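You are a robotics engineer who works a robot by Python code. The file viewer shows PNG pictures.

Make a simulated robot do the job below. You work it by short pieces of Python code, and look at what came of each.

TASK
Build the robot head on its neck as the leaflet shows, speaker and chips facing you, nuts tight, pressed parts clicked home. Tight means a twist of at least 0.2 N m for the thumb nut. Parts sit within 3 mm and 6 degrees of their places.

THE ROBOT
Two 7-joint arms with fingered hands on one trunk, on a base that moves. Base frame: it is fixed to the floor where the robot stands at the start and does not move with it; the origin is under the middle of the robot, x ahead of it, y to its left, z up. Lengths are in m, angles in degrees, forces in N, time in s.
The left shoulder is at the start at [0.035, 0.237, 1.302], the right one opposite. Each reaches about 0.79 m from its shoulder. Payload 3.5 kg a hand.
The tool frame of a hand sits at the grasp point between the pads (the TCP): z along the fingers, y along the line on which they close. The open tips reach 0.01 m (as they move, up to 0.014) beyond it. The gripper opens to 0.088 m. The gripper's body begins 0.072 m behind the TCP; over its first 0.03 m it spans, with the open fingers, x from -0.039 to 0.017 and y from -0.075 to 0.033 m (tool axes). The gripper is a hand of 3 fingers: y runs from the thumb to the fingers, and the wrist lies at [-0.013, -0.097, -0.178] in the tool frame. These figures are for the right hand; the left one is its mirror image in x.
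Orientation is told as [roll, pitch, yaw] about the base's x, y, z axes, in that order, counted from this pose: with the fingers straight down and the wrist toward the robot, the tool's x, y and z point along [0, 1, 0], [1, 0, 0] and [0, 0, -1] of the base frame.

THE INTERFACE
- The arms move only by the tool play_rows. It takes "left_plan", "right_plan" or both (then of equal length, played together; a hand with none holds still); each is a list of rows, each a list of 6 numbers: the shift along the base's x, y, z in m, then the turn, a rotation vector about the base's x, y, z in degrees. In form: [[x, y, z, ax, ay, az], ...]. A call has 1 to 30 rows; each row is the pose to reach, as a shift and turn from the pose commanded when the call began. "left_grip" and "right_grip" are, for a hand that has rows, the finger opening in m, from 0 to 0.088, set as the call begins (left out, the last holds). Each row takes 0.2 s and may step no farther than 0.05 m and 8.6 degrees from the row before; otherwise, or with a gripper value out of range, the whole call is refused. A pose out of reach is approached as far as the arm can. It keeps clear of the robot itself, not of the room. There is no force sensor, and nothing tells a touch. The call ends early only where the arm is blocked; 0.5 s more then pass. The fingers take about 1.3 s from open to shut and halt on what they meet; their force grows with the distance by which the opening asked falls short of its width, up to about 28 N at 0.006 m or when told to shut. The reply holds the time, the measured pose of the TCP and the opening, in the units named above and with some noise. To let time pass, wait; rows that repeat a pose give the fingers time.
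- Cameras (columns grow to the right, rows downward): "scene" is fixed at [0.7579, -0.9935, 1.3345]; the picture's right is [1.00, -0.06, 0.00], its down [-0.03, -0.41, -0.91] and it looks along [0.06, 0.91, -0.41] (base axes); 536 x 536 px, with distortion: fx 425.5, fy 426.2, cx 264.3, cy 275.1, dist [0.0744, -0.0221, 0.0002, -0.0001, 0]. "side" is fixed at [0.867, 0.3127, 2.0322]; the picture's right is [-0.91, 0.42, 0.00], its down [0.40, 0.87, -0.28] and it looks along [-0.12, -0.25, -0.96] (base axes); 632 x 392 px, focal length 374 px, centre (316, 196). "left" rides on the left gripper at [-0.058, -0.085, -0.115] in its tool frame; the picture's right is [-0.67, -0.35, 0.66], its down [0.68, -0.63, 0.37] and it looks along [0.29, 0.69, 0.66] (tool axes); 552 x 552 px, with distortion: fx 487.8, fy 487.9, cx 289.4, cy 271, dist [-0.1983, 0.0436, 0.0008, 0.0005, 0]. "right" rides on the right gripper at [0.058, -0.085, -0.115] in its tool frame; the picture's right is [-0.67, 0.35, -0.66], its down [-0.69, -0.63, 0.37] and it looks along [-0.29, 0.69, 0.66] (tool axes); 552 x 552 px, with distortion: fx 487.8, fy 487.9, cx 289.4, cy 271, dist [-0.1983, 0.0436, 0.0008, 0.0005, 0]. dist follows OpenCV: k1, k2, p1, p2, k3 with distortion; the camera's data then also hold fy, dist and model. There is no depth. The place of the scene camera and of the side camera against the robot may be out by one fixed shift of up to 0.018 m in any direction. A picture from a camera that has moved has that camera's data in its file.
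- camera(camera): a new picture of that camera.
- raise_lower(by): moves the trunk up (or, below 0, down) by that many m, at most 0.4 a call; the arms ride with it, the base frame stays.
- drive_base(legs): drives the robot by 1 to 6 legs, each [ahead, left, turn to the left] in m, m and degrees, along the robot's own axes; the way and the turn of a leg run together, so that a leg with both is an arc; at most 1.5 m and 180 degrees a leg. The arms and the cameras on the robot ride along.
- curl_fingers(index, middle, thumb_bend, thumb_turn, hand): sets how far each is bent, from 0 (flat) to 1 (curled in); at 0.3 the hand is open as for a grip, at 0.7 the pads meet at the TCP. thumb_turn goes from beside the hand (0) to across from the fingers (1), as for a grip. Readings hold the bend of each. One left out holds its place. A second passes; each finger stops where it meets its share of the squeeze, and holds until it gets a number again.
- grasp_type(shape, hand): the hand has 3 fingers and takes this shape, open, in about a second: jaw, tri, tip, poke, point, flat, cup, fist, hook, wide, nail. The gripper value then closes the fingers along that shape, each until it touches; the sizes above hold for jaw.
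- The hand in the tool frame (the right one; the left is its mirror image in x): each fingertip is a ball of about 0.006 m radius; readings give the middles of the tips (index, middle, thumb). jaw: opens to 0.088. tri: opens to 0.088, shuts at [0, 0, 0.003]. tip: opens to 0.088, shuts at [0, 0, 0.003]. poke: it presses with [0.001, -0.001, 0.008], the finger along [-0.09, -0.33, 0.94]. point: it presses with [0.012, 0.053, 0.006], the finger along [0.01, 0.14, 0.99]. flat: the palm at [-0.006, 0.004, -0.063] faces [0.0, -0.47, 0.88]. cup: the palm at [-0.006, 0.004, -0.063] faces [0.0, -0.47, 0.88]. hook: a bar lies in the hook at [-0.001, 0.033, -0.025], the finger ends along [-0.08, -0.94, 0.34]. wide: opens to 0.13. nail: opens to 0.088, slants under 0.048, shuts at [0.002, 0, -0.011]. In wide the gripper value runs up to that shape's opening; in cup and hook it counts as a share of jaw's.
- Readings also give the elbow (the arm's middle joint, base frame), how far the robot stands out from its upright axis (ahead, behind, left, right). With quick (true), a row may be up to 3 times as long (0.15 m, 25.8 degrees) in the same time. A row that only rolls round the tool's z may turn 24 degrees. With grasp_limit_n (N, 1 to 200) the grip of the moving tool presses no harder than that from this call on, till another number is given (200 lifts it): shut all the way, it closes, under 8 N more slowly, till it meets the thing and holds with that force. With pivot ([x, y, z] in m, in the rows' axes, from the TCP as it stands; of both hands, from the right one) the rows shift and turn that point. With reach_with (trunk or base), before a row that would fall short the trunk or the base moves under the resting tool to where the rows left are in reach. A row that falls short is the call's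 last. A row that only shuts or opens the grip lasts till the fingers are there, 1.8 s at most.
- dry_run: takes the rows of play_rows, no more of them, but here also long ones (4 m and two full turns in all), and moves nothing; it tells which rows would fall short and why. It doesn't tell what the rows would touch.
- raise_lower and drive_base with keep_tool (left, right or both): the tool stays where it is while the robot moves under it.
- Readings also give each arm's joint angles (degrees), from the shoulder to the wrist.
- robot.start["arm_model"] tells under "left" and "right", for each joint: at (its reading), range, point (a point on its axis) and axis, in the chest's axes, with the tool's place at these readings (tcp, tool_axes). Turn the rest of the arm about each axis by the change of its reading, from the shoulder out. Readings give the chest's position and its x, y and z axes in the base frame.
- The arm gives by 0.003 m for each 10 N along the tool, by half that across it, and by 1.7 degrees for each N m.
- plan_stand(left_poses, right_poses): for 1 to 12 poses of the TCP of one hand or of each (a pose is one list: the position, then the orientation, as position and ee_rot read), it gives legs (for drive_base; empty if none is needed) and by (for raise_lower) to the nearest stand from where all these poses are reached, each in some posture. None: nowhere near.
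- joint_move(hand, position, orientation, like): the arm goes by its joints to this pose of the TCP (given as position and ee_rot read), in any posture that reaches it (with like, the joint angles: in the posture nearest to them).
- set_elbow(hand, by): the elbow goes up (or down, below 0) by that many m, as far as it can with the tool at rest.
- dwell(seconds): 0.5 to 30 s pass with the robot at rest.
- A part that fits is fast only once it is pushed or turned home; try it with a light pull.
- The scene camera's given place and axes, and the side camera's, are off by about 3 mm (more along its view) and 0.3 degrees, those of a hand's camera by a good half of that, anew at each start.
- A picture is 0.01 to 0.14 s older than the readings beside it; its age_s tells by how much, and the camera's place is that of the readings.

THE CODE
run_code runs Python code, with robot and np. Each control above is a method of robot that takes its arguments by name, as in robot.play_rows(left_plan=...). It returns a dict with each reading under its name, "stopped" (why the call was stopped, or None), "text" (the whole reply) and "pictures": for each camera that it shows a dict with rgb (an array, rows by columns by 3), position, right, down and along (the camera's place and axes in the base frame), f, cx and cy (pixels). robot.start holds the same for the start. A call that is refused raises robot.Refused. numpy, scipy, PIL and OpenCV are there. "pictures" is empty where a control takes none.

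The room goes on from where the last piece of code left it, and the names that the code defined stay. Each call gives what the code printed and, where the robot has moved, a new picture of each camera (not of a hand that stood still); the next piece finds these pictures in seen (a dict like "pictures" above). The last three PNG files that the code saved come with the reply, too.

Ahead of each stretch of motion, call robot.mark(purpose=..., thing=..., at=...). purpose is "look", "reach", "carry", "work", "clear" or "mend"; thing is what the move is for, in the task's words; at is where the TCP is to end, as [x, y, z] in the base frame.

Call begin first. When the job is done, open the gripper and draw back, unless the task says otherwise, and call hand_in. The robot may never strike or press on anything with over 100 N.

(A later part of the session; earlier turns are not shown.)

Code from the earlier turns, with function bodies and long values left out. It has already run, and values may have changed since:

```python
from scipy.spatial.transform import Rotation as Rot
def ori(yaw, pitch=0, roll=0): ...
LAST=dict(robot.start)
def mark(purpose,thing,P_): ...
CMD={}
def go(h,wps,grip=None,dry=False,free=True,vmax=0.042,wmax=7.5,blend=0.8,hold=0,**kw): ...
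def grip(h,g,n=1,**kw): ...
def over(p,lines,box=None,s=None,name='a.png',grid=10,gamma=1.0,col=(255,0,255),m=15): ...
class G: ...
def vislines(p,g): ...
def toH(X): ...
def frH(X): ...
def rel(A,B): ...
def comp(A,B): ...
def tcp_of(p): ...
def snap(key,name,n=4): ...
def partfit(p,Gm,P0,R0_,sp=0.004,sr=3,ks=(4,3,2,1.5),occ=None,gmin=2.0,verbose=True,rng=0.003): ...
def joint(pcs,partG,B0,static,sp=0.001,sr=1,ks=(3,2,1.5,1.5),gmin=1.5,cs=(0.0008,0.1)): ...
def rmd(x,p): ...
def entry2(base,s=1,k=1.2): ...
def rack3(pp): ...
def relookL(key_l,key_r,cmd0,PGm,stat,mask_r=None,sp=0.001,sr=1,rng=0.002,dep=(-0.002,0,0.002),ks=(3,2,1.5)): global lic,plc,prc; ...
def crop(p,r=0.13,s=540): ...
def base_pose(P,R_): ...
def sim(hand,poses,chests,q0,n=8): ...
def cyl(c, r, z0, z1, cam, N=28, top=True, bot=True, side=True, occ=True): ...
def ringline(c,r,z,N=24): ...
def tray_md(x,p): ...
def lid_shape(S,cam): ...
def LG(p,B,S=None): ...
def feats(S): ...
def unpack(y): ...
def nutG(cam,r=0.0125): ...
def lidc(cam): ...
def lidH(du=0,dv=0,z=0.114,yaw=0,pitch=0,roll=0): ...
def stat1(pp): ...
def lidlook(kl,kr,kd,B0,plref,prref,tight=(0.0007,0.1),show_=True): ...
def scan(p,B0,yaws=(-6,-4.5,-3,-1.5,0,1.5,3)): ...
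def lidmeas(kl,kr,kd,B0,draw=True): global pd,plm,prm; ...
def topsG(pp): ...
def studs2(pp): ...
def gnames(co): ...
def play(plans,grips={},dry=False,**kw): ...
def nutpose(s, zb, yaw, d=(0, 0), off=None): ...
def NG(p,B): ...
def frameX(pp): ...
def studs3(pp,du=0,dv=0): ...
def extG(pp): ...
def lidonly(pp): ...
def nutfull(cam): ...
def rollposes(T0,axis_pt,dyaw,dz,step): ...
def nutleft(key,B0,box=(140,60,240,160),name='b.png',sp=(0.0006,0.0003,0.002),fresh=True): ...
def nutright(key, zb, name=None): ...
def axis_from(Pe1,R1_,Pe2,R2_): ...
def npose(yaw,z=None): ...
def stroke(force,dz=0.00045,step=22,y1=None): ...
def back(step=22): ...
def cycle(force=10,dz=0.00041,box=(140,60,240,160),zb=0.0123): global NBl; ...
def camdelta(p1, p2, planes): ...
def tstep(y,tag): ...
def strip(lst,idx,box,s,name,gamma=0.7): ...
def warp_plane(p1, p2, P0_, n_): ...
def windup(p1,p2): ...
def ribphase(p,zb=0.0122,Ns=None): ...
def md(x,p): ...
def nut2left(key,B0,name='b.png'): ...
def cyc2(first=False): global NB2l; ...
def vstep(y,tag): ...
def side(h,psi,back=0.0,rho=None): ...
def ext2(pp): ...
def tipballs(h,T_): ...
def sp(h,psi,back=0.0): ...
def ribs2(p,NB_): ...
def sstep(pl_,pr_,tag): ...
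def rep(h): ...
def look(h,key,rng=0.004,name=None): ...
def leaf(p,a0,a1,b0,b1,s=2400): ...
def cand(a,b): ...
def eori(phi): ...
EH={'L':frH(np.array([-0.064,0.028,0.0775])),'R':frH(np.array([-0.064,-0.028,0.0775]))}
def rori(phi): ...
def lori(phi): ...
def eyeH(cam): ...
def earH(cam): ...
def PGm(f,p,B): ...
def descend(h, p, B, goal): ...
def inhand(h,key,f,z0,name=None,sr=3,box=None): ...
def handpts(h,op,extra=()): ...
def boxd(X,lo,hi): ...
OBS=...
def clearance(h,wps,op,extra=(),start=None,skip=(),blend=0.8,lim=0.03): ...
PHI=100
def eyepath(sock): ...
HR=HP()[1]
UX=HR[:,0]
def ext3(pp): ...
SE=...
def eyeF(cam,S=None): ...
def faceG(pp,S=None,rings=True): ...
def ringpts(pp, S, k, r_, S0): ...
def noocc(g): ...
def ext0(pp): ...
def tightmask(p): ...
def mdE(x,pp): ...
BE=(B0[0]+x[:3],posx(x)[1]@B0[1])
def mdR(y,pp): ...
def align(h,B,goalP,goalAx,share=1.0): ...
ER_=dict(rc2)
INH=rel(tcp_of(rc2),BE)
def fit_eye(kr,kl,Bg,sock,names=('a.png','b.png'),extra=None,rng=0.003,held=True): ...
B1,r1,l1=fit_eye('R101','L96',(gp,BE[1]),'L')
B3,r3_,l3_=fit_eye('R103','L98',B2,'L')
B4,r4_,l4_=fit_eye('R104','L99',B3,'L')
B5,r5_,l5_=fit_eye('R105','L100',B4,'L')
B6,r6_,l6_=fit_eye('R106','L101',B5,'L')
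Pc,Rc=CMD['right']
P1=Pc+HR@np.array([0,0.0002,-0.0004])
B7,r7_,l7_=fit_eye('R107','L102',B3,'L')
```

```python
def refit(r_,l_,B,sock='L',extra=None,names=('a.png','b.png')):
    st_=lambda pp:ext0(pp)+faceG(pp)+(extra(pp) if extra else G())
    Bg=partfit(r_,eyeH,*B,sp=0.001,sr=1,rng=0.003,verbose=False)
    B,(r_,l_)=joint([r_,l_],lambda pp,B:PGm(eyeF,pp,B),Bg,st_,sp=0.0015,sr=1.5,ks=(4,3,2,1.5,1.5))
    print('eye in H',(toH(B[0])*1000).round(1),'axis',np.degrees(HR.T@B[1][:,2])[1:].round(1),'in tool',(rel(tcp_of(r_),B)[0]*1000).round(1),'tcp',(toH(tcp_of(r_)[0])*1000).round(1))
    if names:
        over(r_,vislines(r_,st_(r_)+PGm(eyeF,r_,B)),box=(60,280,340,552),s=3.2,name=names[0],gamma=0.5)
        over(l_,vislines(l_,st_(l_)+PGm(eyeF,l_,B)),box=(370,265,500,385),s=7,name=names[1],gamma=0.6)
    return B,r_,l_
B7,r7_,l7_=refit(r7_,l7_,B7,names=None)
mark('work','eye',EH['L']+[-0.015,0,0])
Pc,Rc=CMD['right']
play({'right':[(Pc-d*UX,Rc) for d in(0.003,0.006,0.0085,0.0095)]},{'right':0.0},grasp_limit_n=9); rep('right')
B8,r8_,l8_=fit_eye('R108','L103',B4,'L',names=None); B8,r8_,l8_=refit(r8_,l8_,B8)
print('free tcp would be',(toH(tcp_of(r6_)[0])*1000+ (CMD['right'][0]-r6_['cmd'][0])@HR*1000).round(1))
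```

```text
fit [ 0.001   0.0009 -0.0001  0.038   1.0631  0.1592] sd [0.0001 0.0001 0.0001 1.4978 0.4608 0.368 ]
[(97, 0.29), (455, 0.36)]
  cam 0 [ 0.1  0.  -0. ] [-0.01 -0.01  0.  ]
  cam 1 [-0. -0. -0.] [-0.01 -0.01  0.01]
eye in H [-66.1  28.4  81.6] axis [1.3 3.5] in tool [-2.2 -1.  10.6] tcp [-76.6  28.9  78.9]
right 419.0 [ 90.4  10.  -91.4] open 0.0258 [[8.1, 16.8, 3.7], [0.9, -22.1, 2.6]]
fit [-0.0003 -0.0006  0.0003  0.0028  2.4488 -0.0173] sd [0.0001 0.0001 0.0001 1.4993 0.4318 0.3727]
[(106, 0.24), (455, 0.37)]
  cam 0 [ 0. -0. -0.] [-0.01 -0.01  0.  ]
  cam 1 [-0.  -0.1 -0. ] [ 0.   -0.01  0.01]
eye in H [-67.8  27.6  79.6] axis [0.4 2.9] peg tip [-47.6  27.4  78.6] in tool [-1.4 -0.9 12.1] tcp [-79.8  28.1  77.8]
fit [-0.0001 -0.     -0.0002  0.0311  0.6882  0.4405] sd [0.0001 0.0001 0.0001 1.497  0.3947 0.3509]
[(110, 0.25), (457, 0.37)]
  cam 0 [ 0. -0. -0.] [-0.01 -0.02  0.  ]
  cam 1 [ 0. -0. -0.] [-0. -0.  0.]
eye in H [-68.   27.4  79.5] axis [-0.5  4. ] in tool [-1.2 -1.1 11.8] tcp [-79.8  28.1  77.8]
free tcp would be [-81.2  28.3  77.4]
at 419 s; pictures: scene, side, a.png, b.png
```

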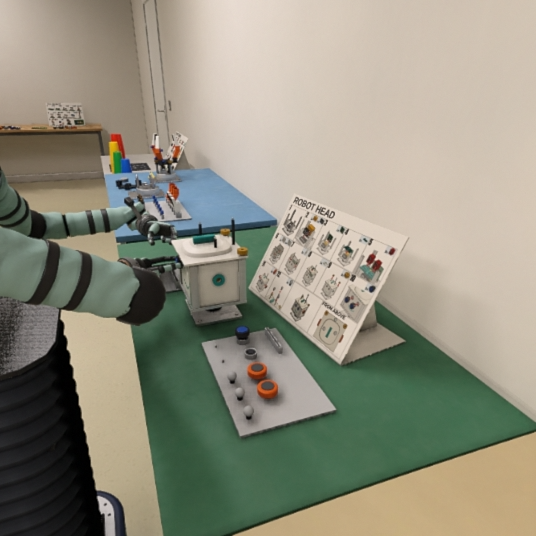

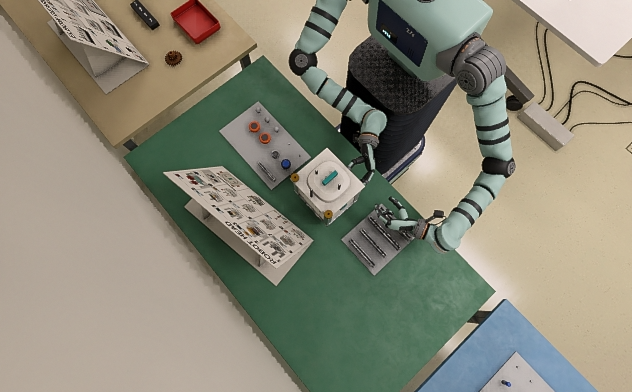

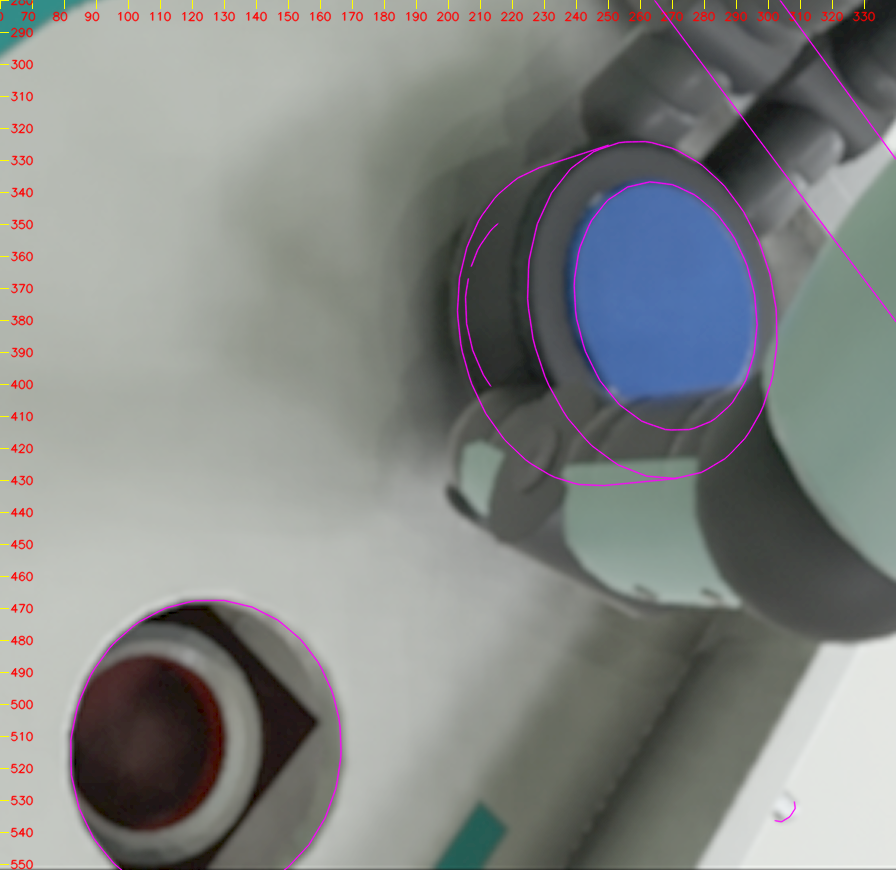

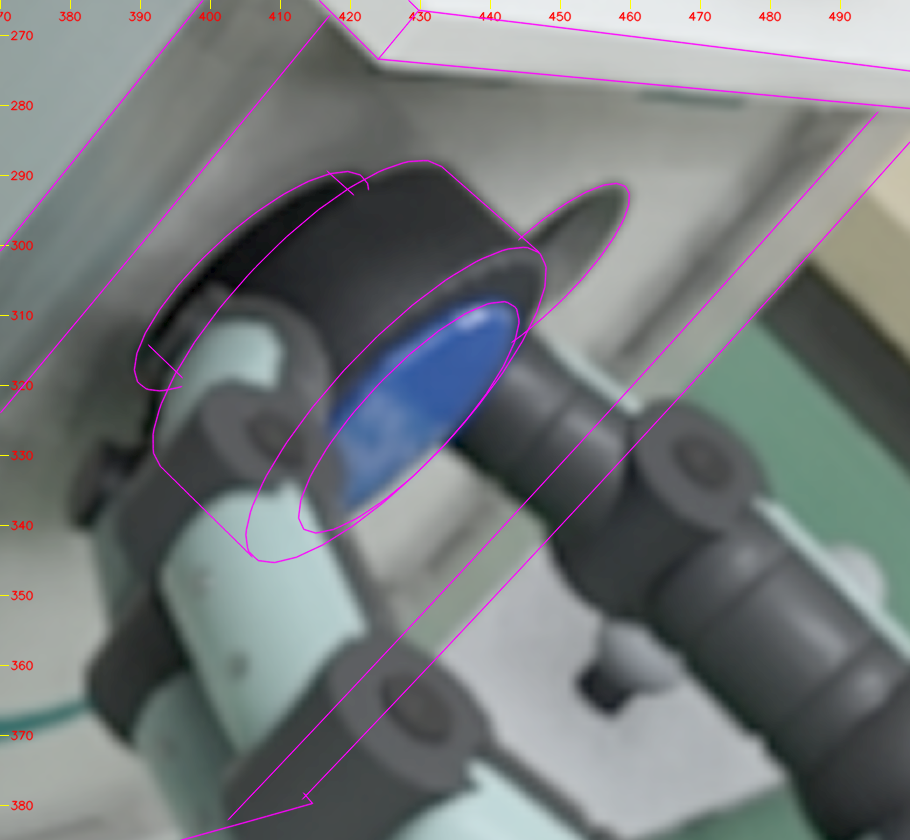

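```python
mark('clear','eye',EH['L']+[-0.04,0,0])
Pc,Rc=CMD['right']
play({'right':[(Pc+0.001*UX,Rc),(Pc+0.001*UX,Rc),(Pc+0.001*UX,Rc),(Pc-0.006*UX,Rc),(Pc-0.018*UX,Rc),(Pc-0.028*UX,Rc)]},{'right':0.044}); rep('right')
B9,r9_,l9_=fit_eye('R109','L104',(frH([-0.0675,0.0278,0.079]),BE[1]),'L',held=False)
```

```text
right 420.6 [ 90.5  10.  -91.4] open 0.0421 [[8.4, 28.0, 3.1], [0.6, -29.2, 3.0]]
fit [-0.0003  0.0002 -0.0005  0.06    0.2023  1.4937] sd [0.0001 0.0001 0.0001 1.4991 0.2852 0.252 ]
[(136, 0.29), (495, 0.36)]
  cam 0 [ 0.   0.1 -0. ] [-0.01 -0.01 -0.02]
  cam 1 [-0.  0.  0.] [ 0.    0.01 -0.  ]
eye in H [-67.8  28.   78.5] axis [-0.4  2.2] peg tip [-47.6  28.1  77.8] in tool [ 0.  -1.7 41.1] tcp [-108.9   29.3   77.2]
at 421 s; pictures: scene, right, side, a.png, b.png
```

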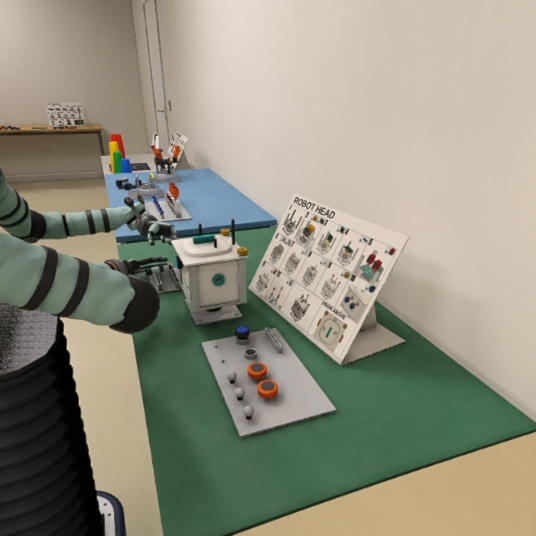

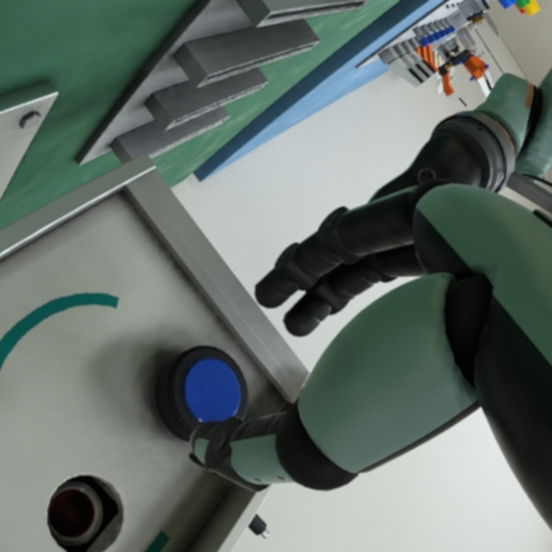

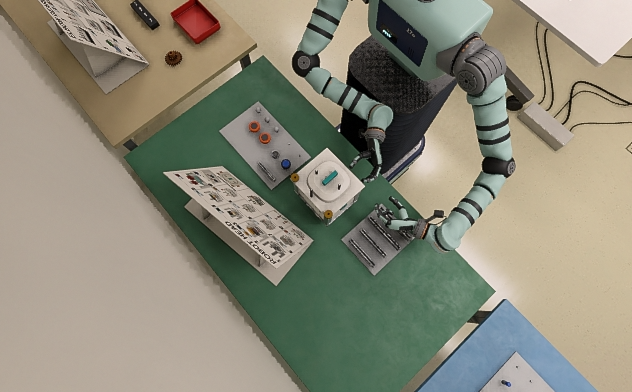

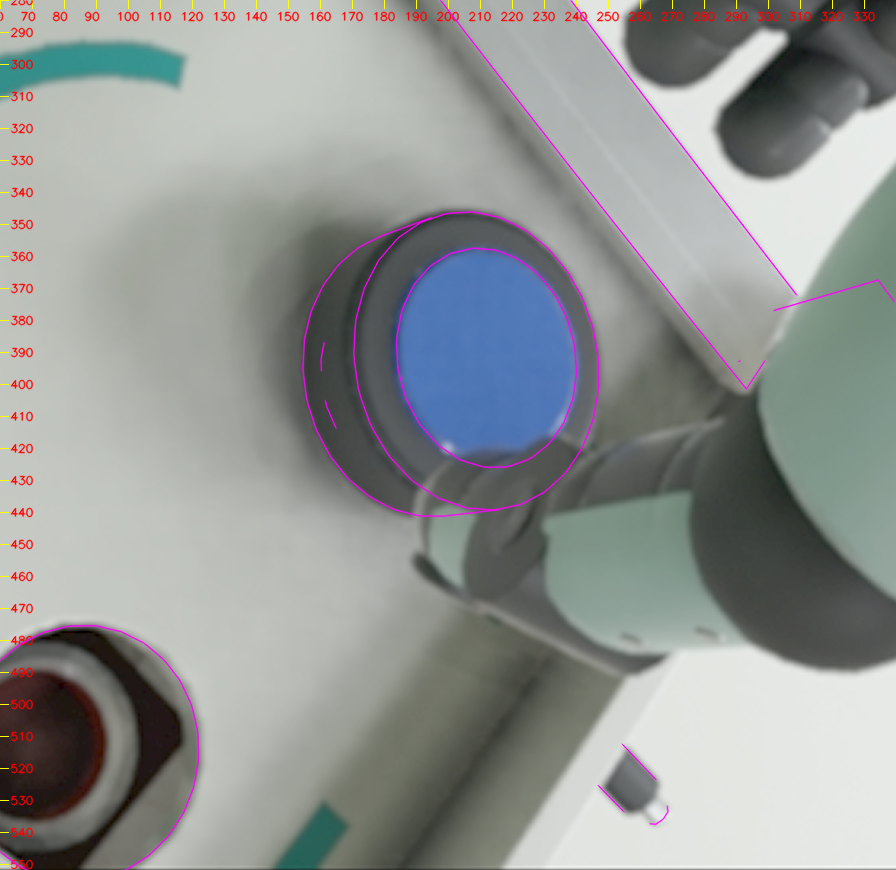

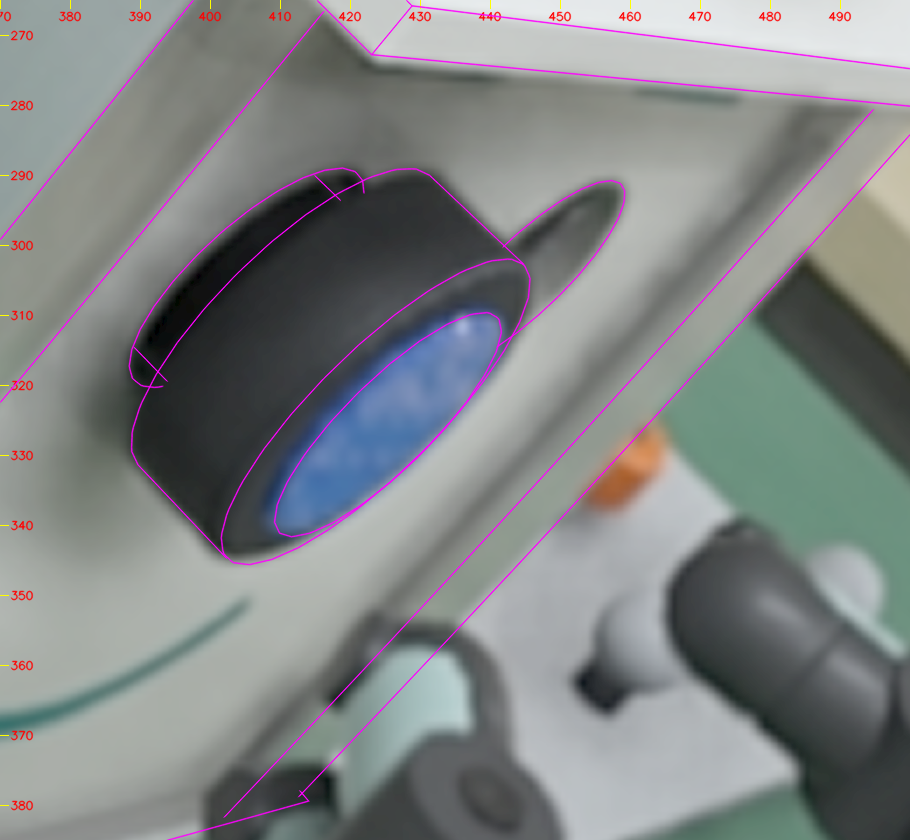

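```python
EYL=B9
OBS['eyeL']=((0.575,-0.179,0.899),(0.59,-0.145,0.933)); OBS['eyes']=((0.664,-0.384,0.785),(0.697,-0.35,0.818))
def turn(Ra,Rb,s): return Ra@Rot.from_rotvec(s*Rot.from_matrix(Ra.T@Rb).as_rotvec()).as_matrix()
E1=np.array([0.6801,-0.3680,0.8177])
w=[(np.array([0.535,-0.29,0.912]),turn(ori(40),eori(PHI),0.85)),(np.array([0.59,-0.37,0.895]),turn(ori(40),eori(PHI),0.45)),(E1+[0,0,0.05],ori(40)),(E1+[0,0,0.025],ori(40),0.025)]
clearance('right',w,0.044)
mark('reach','eye',E1)
r=go('right',w,free=False,dry=True); assert 'every row' in r['text'],r['text']
go('right',w,free=False)
p=snap('R110','right',6); T_=tcp_of(p)
B=partfit(p,eyeH,T_[0]+T_[1]@np.array([0,0,0.036]),np.eye(3),sp=0.004,sr=0.01,rng=0.006); print(B[0],(rel(tcp_of(p),B)[0]*1000).round(1))
over(p,vislines(p,PGm(eyeH,p,B)),name='a.png',gamma=0.6,m=40)
```

```text
right clearance {'head': (0.023, 1, 0.29), 'eyeL': (0.019, 2, 0.0), 'lid': (0.019, 6, 0.44), 'eyes': (0.017, 2, 0.99)}
every row is in reach
right fingertips at the last pose, as now bent (base frame): [[0.766, -0.132, 0.839], [0.779, -0.141, 0.838], [0.741, -0.184, 0.84]]
right 18 rows; at [ 0.6805 -0.3681  0.8423] ypr [40.1  0.3 -0.2] err mm [ 0.4 -0.1 -0.4] open 0.0425 t 424.4
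fit [ 0.0005  0.0001 -0.0002  0.0001 -0.0001 -0.    ] sd [0.0002 0.0001 0.0004 0.01   0.01   0.01  ]
[(51, 0.28)]
[ 0.6792 -0.3679  0.8068] [ 0.4  0.6 36.3]
at 424 s; pictures: scene, right, side, a.png
```

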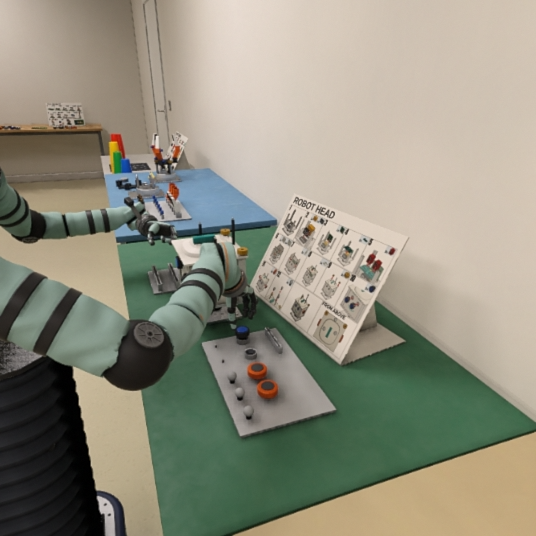

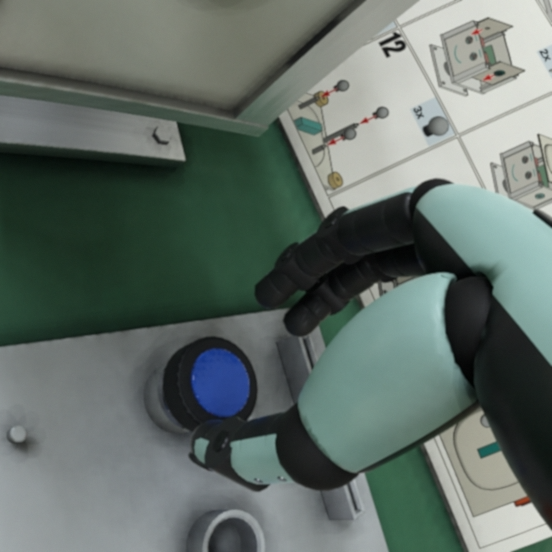

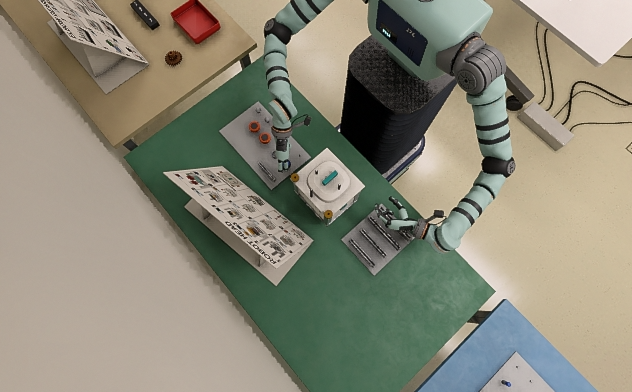

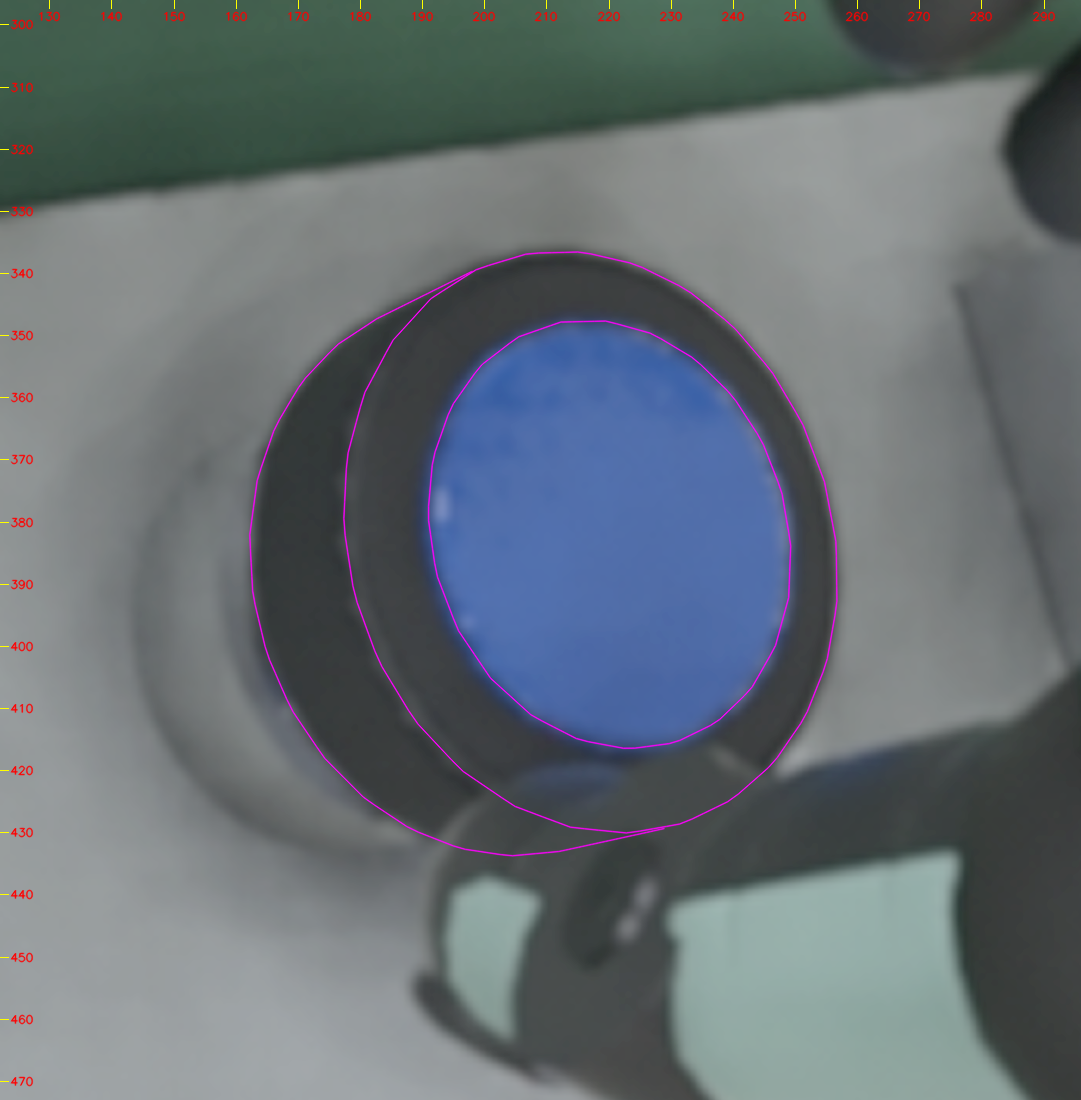

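```python
tg=descend('right',p,B,(-0.0002,0.0005,0.0102)); print(tg-CMD['right'][0])
go('right',[(tg,ori(40),0.018)],free=False)
grip('right',0.0,grasp_limit_n=7)
p,B=inhand('right','R111',eyeH,0.0113)
assert 0.024<LAST['right_opening']<0.031
mark('carry','eye',EH['R']+[-0.015,0,0])
P0=CMD['right'][0]
go('right',[(P0+[0,0,0.016],ori(40),0.008),(P0+[0,0,0.04],ori(40),0.02)],grip=0.0,free=False,grasp_limit_n=10)
p,B=inhand('right','R112',eyeH,0.0115,'a.png'); print(LAST['right_fingertips'])
```

```text
[-0.0004  0.0003 -0.0261]
right 3 rows; at [ 0.6798 -0.3687  0.8166] ypr [40.1  0.3 -0.2] err mm [ 0.1 -1.   0. ] open 0.0425 t 425.3
right open 0.0259 at [ 0.6799 -0.3686  0.8169] ypr [40.1  0.2 -0.3] tips [[0.0081, 0.0185, 0.0043], [-0.008, 0.0202, 0.0047], [-0.0004, -0.0205, 0.0027]] t 426.4
R111 part in tool mm [-0.  -0.5  8.1] axis tilt [-0.3 -2.9] open 0.0259
right 5 rows; at [ 0.6809 -0.3662  0.8557] ypr [40.1  0.2 -0.3] err mm [ 1.3  1.5 -0.9] open 0.0268 t 427.8
R112 part in tool mm [-0.5 -0.2  9. ] axis tilt [-0.5 -1.9] open 0.0268
[[0.0064, 0.0189, 0.0029], [-0.0088, 0.0198, 0.0032], [0.0008, -0.0205, 0.0033]]
at 428 s; pictures: scene, right, side, a.png
```

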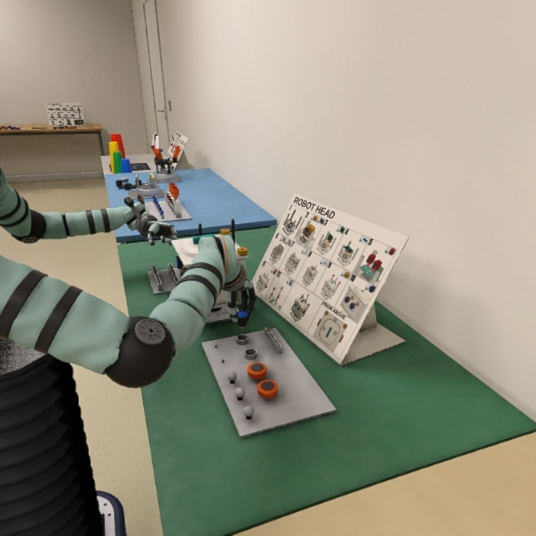

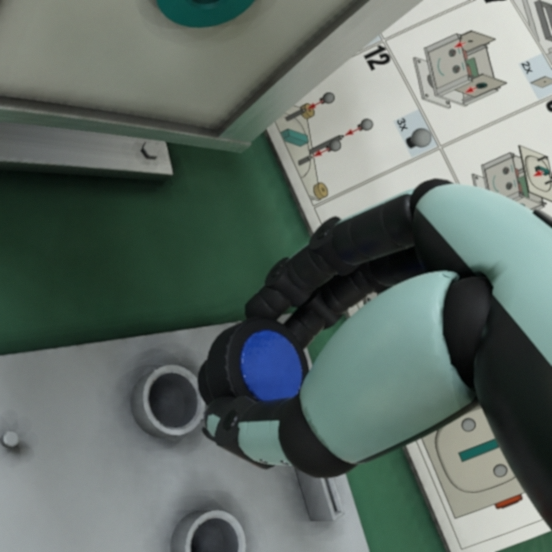

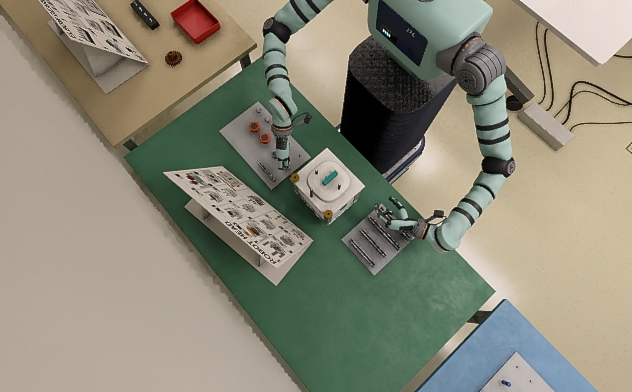

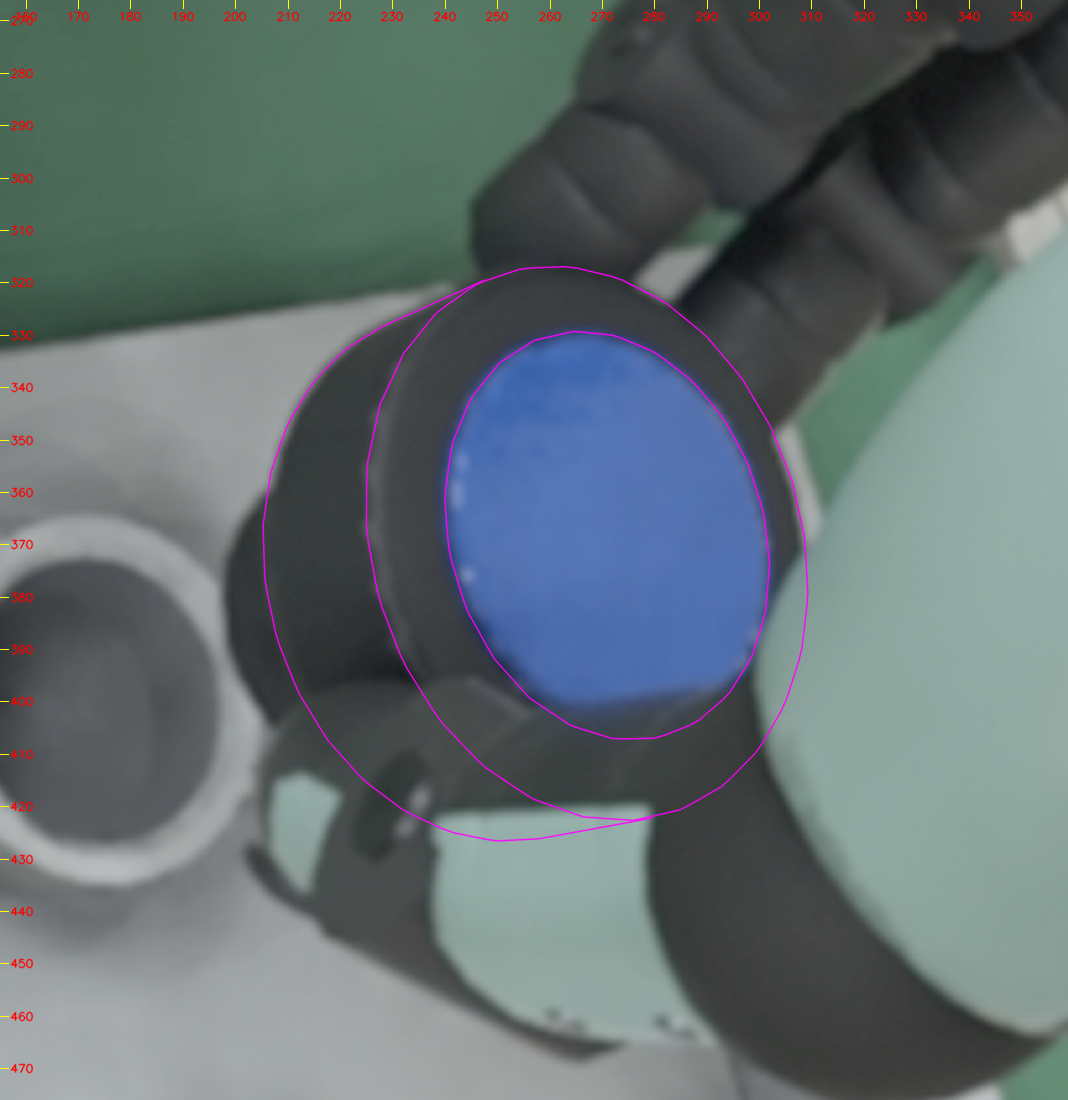

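```python
del OBS['eyes']
Rg=turn(eori(PHI),r1['cmd'][1],0.6); Pg=ER_['cmd'][0]+HR@np.array([0.004,-0.056+0.0017,-0.0003])
w=[(np.array([0.60,-0.365,0.895]),turn(ori(40),eori(PHI),0.45)),(np.array([0.535,-0.31,0.912]),turn(ori(40),eori(PHI),0.85)),(Pg,Rg)]
clearance('right',w,0.033,[(0,0,0.003,0.017),(0,0,0.021,0.011)])
r=go('right',w,free=False,dry=True); assert 'every row' in r['text'],r['text']
go('right',w,free=False)
exL=lambda pp:PGm(eyeF,pp,EYL)
INH=(np.array([-0.0005,0.0,0.0097]),INH[1])
B1,r1,l1=fit_eye('R113','L105',(frH([-0.0985,-0.028,0.079]),BE[1]),'R',extra=exL,rng=0.005,names=None)
over(r1,vislines(r1,ext0(r1)+faceG(r1)+exL(r1)+PGm(eyeF,r1,B1)),box=(100,220,340,480),s=3.6,name='a.png',gamma=0.5)
over(l1,vislines(l1,ext0(l1)+faceG(l1)+exL(l1)+PGm(eyeF,l1,B1)),box=(385,270,535,390),s=7,name='b.png',gamma=0.6)
```

```text
right clearance {'lid': (0.023, 6, 0.59), 'head': (0.007, 15, 0.99), 'eyeL': (0.024, 1, 0.99)}
every row is in reach
right fingertips at the last pose, as now bent (base frame): [[0.586, -0.034, 0.904], [0.585, -0.031, 0.919], [0.597, -0.07, 0.917]]
right 16 rows; at [ 0.5492 -0.2166  0.9133] ypr [ 90.5   9.8 -90.7] err mm [ 0.4 -0.4 -1.4] open 0.0256 t 431.5
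fit [ 0.0012  0.0014  0.0014 -0.0258  0.1864 -1.4678] sd [0.0001 0.0001 0.0001 1.4993 0.2202 0.2434]
[(165, 0.28), (579, 0.38)]
  cam 0 [ 0.  -0.   0.2] [-0.    0.04  0.  ]
  cam 1 [-0.  -0.1 -0. ] [ 0.   -0.01  0.01]
eye in H [-97.4 -26.1  78.1] axis [2.2 1.3] peg tip [-77.2 -26.9  77.7] in tool [-2.   1.1 10.9] tcp [-108.3  -27.6   76.2]
at 431 s; pictures: scene, right, side, a.png, b.png
```

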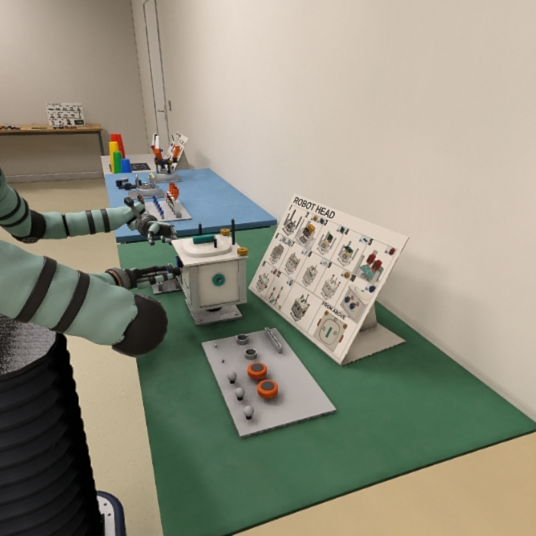

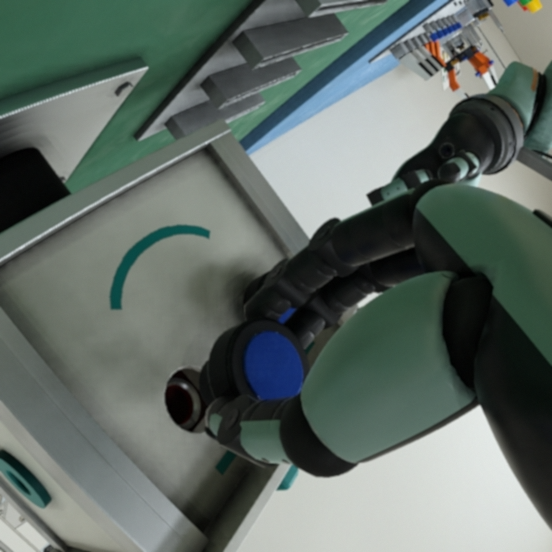

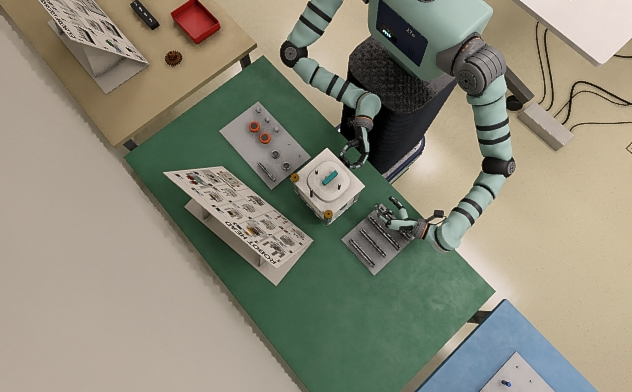

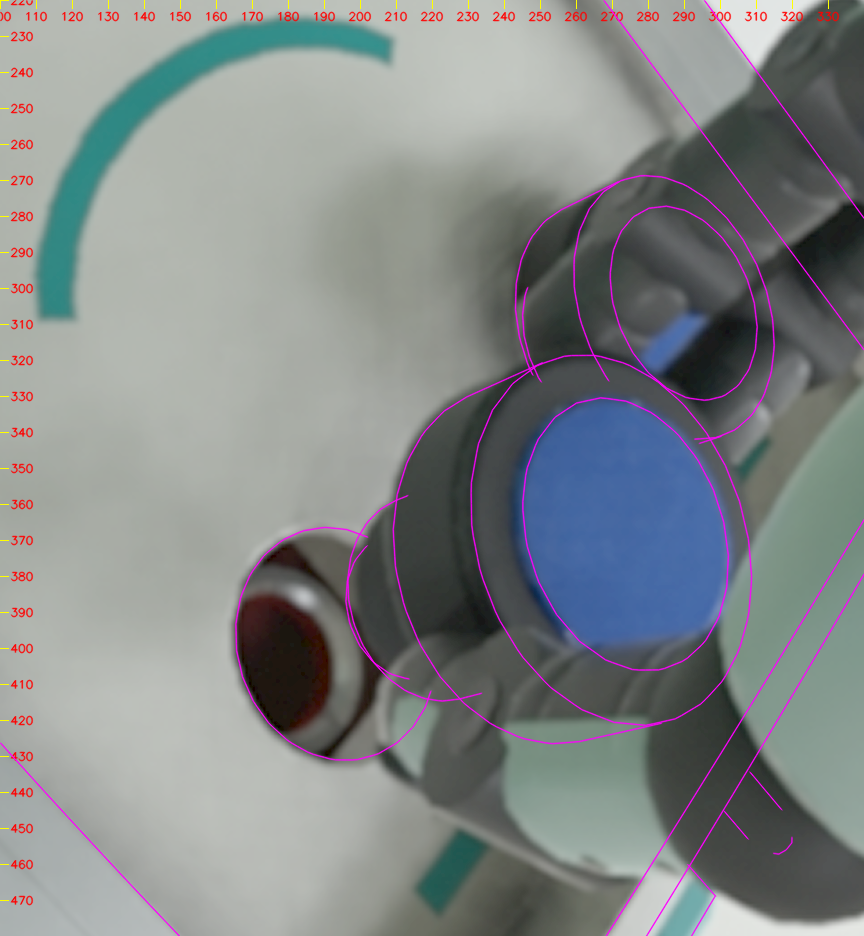

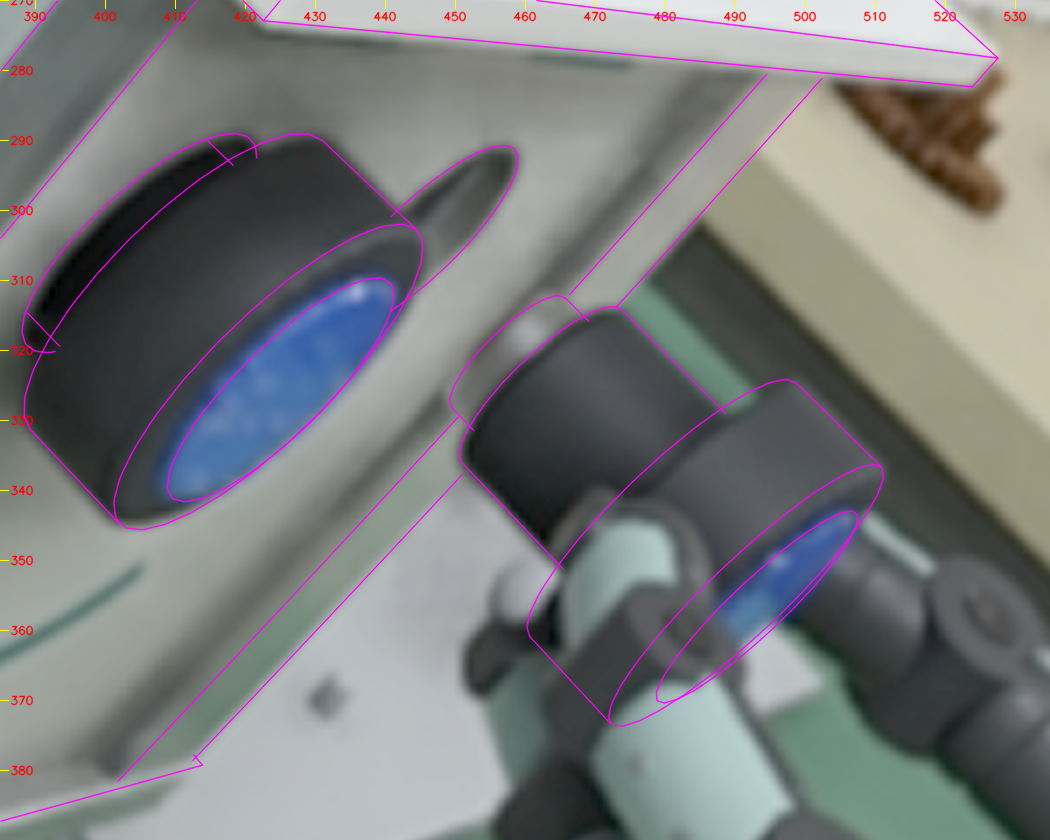

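```python
ER_=dict(r1); ER_['cmd']=CMD['right']; INH=rel(tcp_of(r1),B1)
gp=frH([-0.0742,-0.0275,0.0789]); tg=align('right',B1,gp,-UX,0.6); print(((tg[0]-CMD['right'][0])*1000).round(1))
go('right',[(tg[0]-0.013*UX,tg[1],0.012),(*tg,0.008)],free=False,blend=0.3)
def pics2(r_,l_,B):
    over(r_,vislines(r_,ext0(r_)+faceG(r_)+exL(r_)+PGm(eyeF,r_,B)),box=(130,250,340,480),s=3.8,name='a.png',gamma=0.5)
    over(l_,vislines(l_,ext0(l_)+faceG(l_)+exL(l_)+PGm(eyeF,l_,B)),box=(385,270,505,370),s=8,name='b.png',gamma=0.6)
B2,r2,l2=fit_eye('R114','L106',(gp,B1[1]),'R',extra=exL,names=None); pics2(r2,l2,B2)
Bp=comp(tcp_of(r2),INH); print('by the hand: eye',(toH(Bp[0])*1000).round(1),'peg',(toH(Bp[0]-Bp[1][:,2]*SE['pl'])*1000).round(1))
```

```text
[23.3 -1.5  0.6]
right 4 rows; at [ 0.5726 -0.2182  0.915 ] ypr [ 91.6   9.9 -91.9] err mm [ 0.5 -0.5 -0.3] open 0.0256 t 432.7
fit [-0.0002  0.0001 -0.0002  0.0177  0.9807  0.484 ] sd [0.0001 0.0002 0.0001 1.4999 0.3724 0.3874]
[(144, 0.34), (531, 0.4)]
  cam 0 [ 0.2 -0.1 -0.1] [-0.04 -0.07  0.06]
  cam 1 [-0.1 -0.1 -0. ] [ 0.   -0.01  0.02]
eye in H [-74.5 -27.2  80.2] axis [0.2 1.2] peg tip [-54.3 -27.2  79.7] in tool [-1.8  1.2 10.7] tcp [-85.1 -29.   78.2]
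by the hand: eye [-74.3 -27.2  80.4] peg [-54.1 -27.4  80.3]
at 433 s; pictures: scene, right, side, a.png, b.png
```

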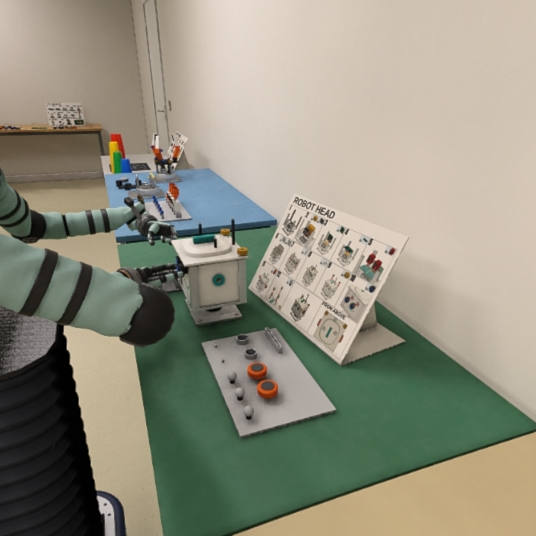

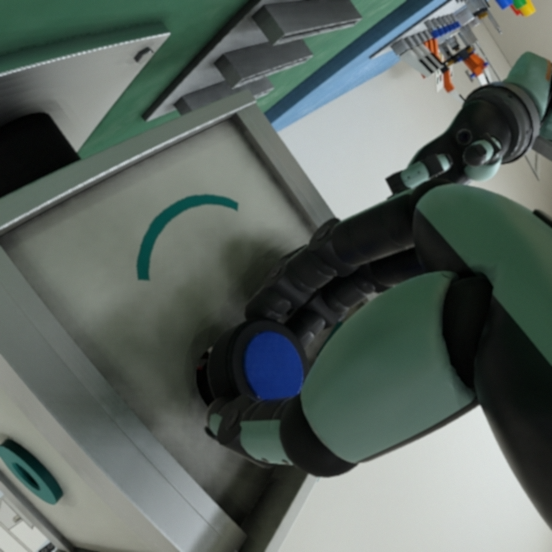

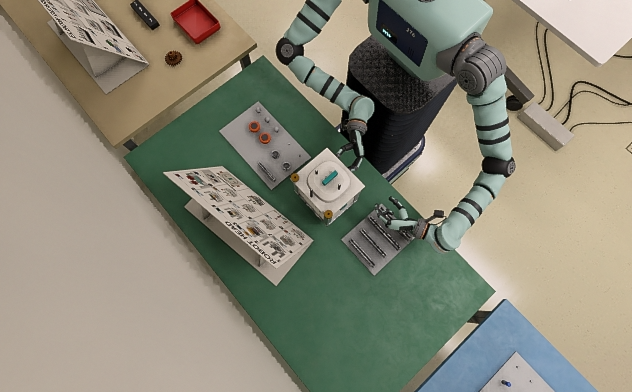

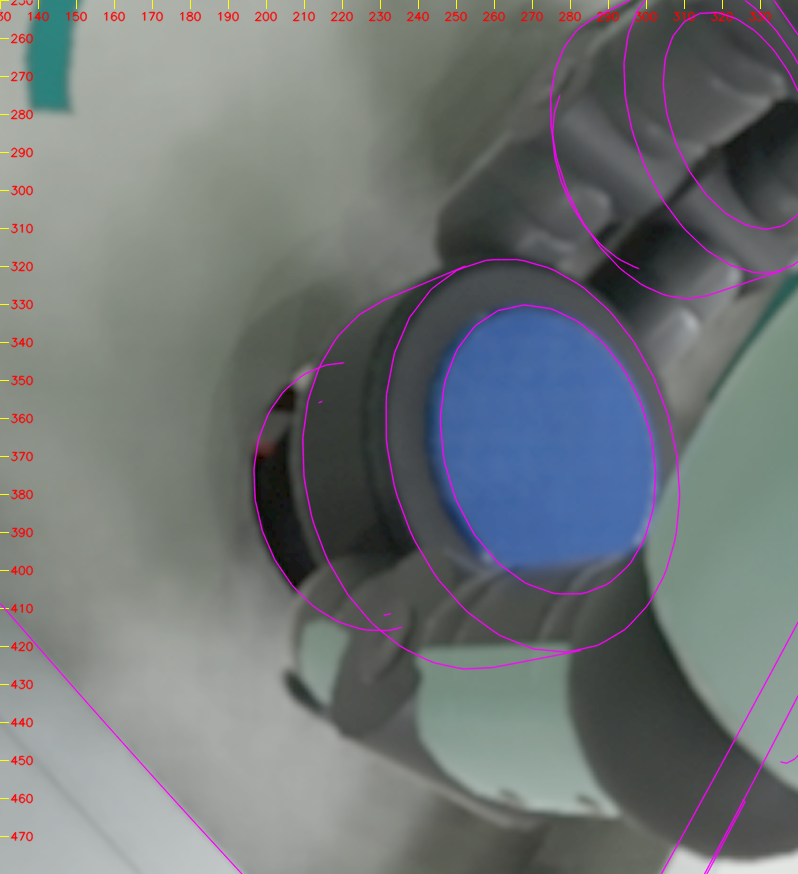

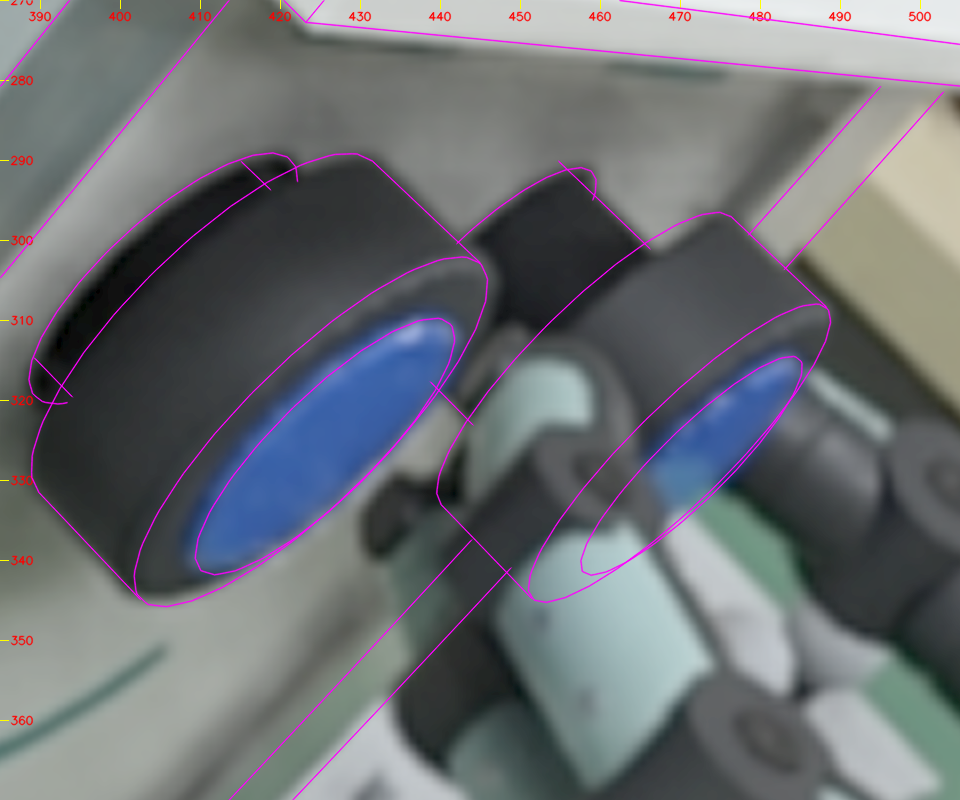

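```python
mark('work','eye',EH['R']+[-0.014,0,0])
Pc,Rc=CMD['right']; P1=Pc+HR@np.array([0.0,-0.0003,-0.0015])
play({'right':[(P1+d*UX,Rc) for d in(0.001,0.004,0.007,0.0097)]}); rep('right')
B3,r3_,l3_=fit_eye('R115','L107',(frH([-0.067,-0.0276,0.0788]),B2[1]),'R',extra=exL,names=None)
free=lambda ref:(toH(tcp_of(ref)[0])*1000+(CMD['right'][0]-ref['cmd'][0])@HR*1000).round(1)
print('free',free(r2))
if toH(B3[0])[0]>-0.0685:
    play({'right':[(P1+d*UX,Rc) for d in(0.0112,0.013,0.0142)]},{'right':0.0},grasp_limit_n=14); rep('right')
    B3,r3_,l3_=fit_eye('R116','L108',B3,'R',extra=exL,names=None); print('free',free(r2))
pics2(r3_,l3_,B3)
```

```text
right 433.7 [ 91.5   9.9 -91.9] open 0.0256 [[7.0, 18.4, 3.2], [0.1, -20.1, 2.4]]
fit [-0.0015 -0.0011 -0.0001 -0.002   1.1335 -0.9212] sd [0.0001 0.0002 0.0001 1.4998 0.4949 0.4237]
[(168, 0.32), (500, 0.41)]
  cam 0 [ 0.  -0.1 -0. ] [-0.01 -0.02  0.03]
  cam 1 [-0. -0. -0.] [-0. -0.  0.]
eye in H [-66.7 -27.8  79.3] axis [1.2 1.4] peg tip [-46.5 -28.2  78.7] in tool [-1.8  0.1  9.4] tcp [-76.  -28.6  77.2]
free [-75.4 -29.3  76.7]
right 434.5 [ 91.6   9.9 -91.8] open 0.0269 [[7.0, 18.4, 3.2], [0.4, -18.2, 2.7]]
fit [-0.0009 -0.0004  0.0001 -0.0005  0.365  -0.8912] sd [0.0001 0.0002 0.0001 1.4998 0.5721 0.4544]
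[(133, 0.23), (501, 0.39)]
  cam 0 [ 0.  -0.  -0.1] [-0.01 -0.02  0.02]
  cam 1 [-0.1 -0.2 -0.1] [-0.   -0.02  0.03]
eye in H [-66.  -27.8  79.6] axis [1.5 0.5] peg tip [-45.8 -28.3  79.4] in tool [-2.1  0.8 10. ] tcp [-75.9 -29.2  77.3]
free [-70.9 -29.3  76.7]
at 434 s; pictures: scene, right, side, a.png, b.png
```

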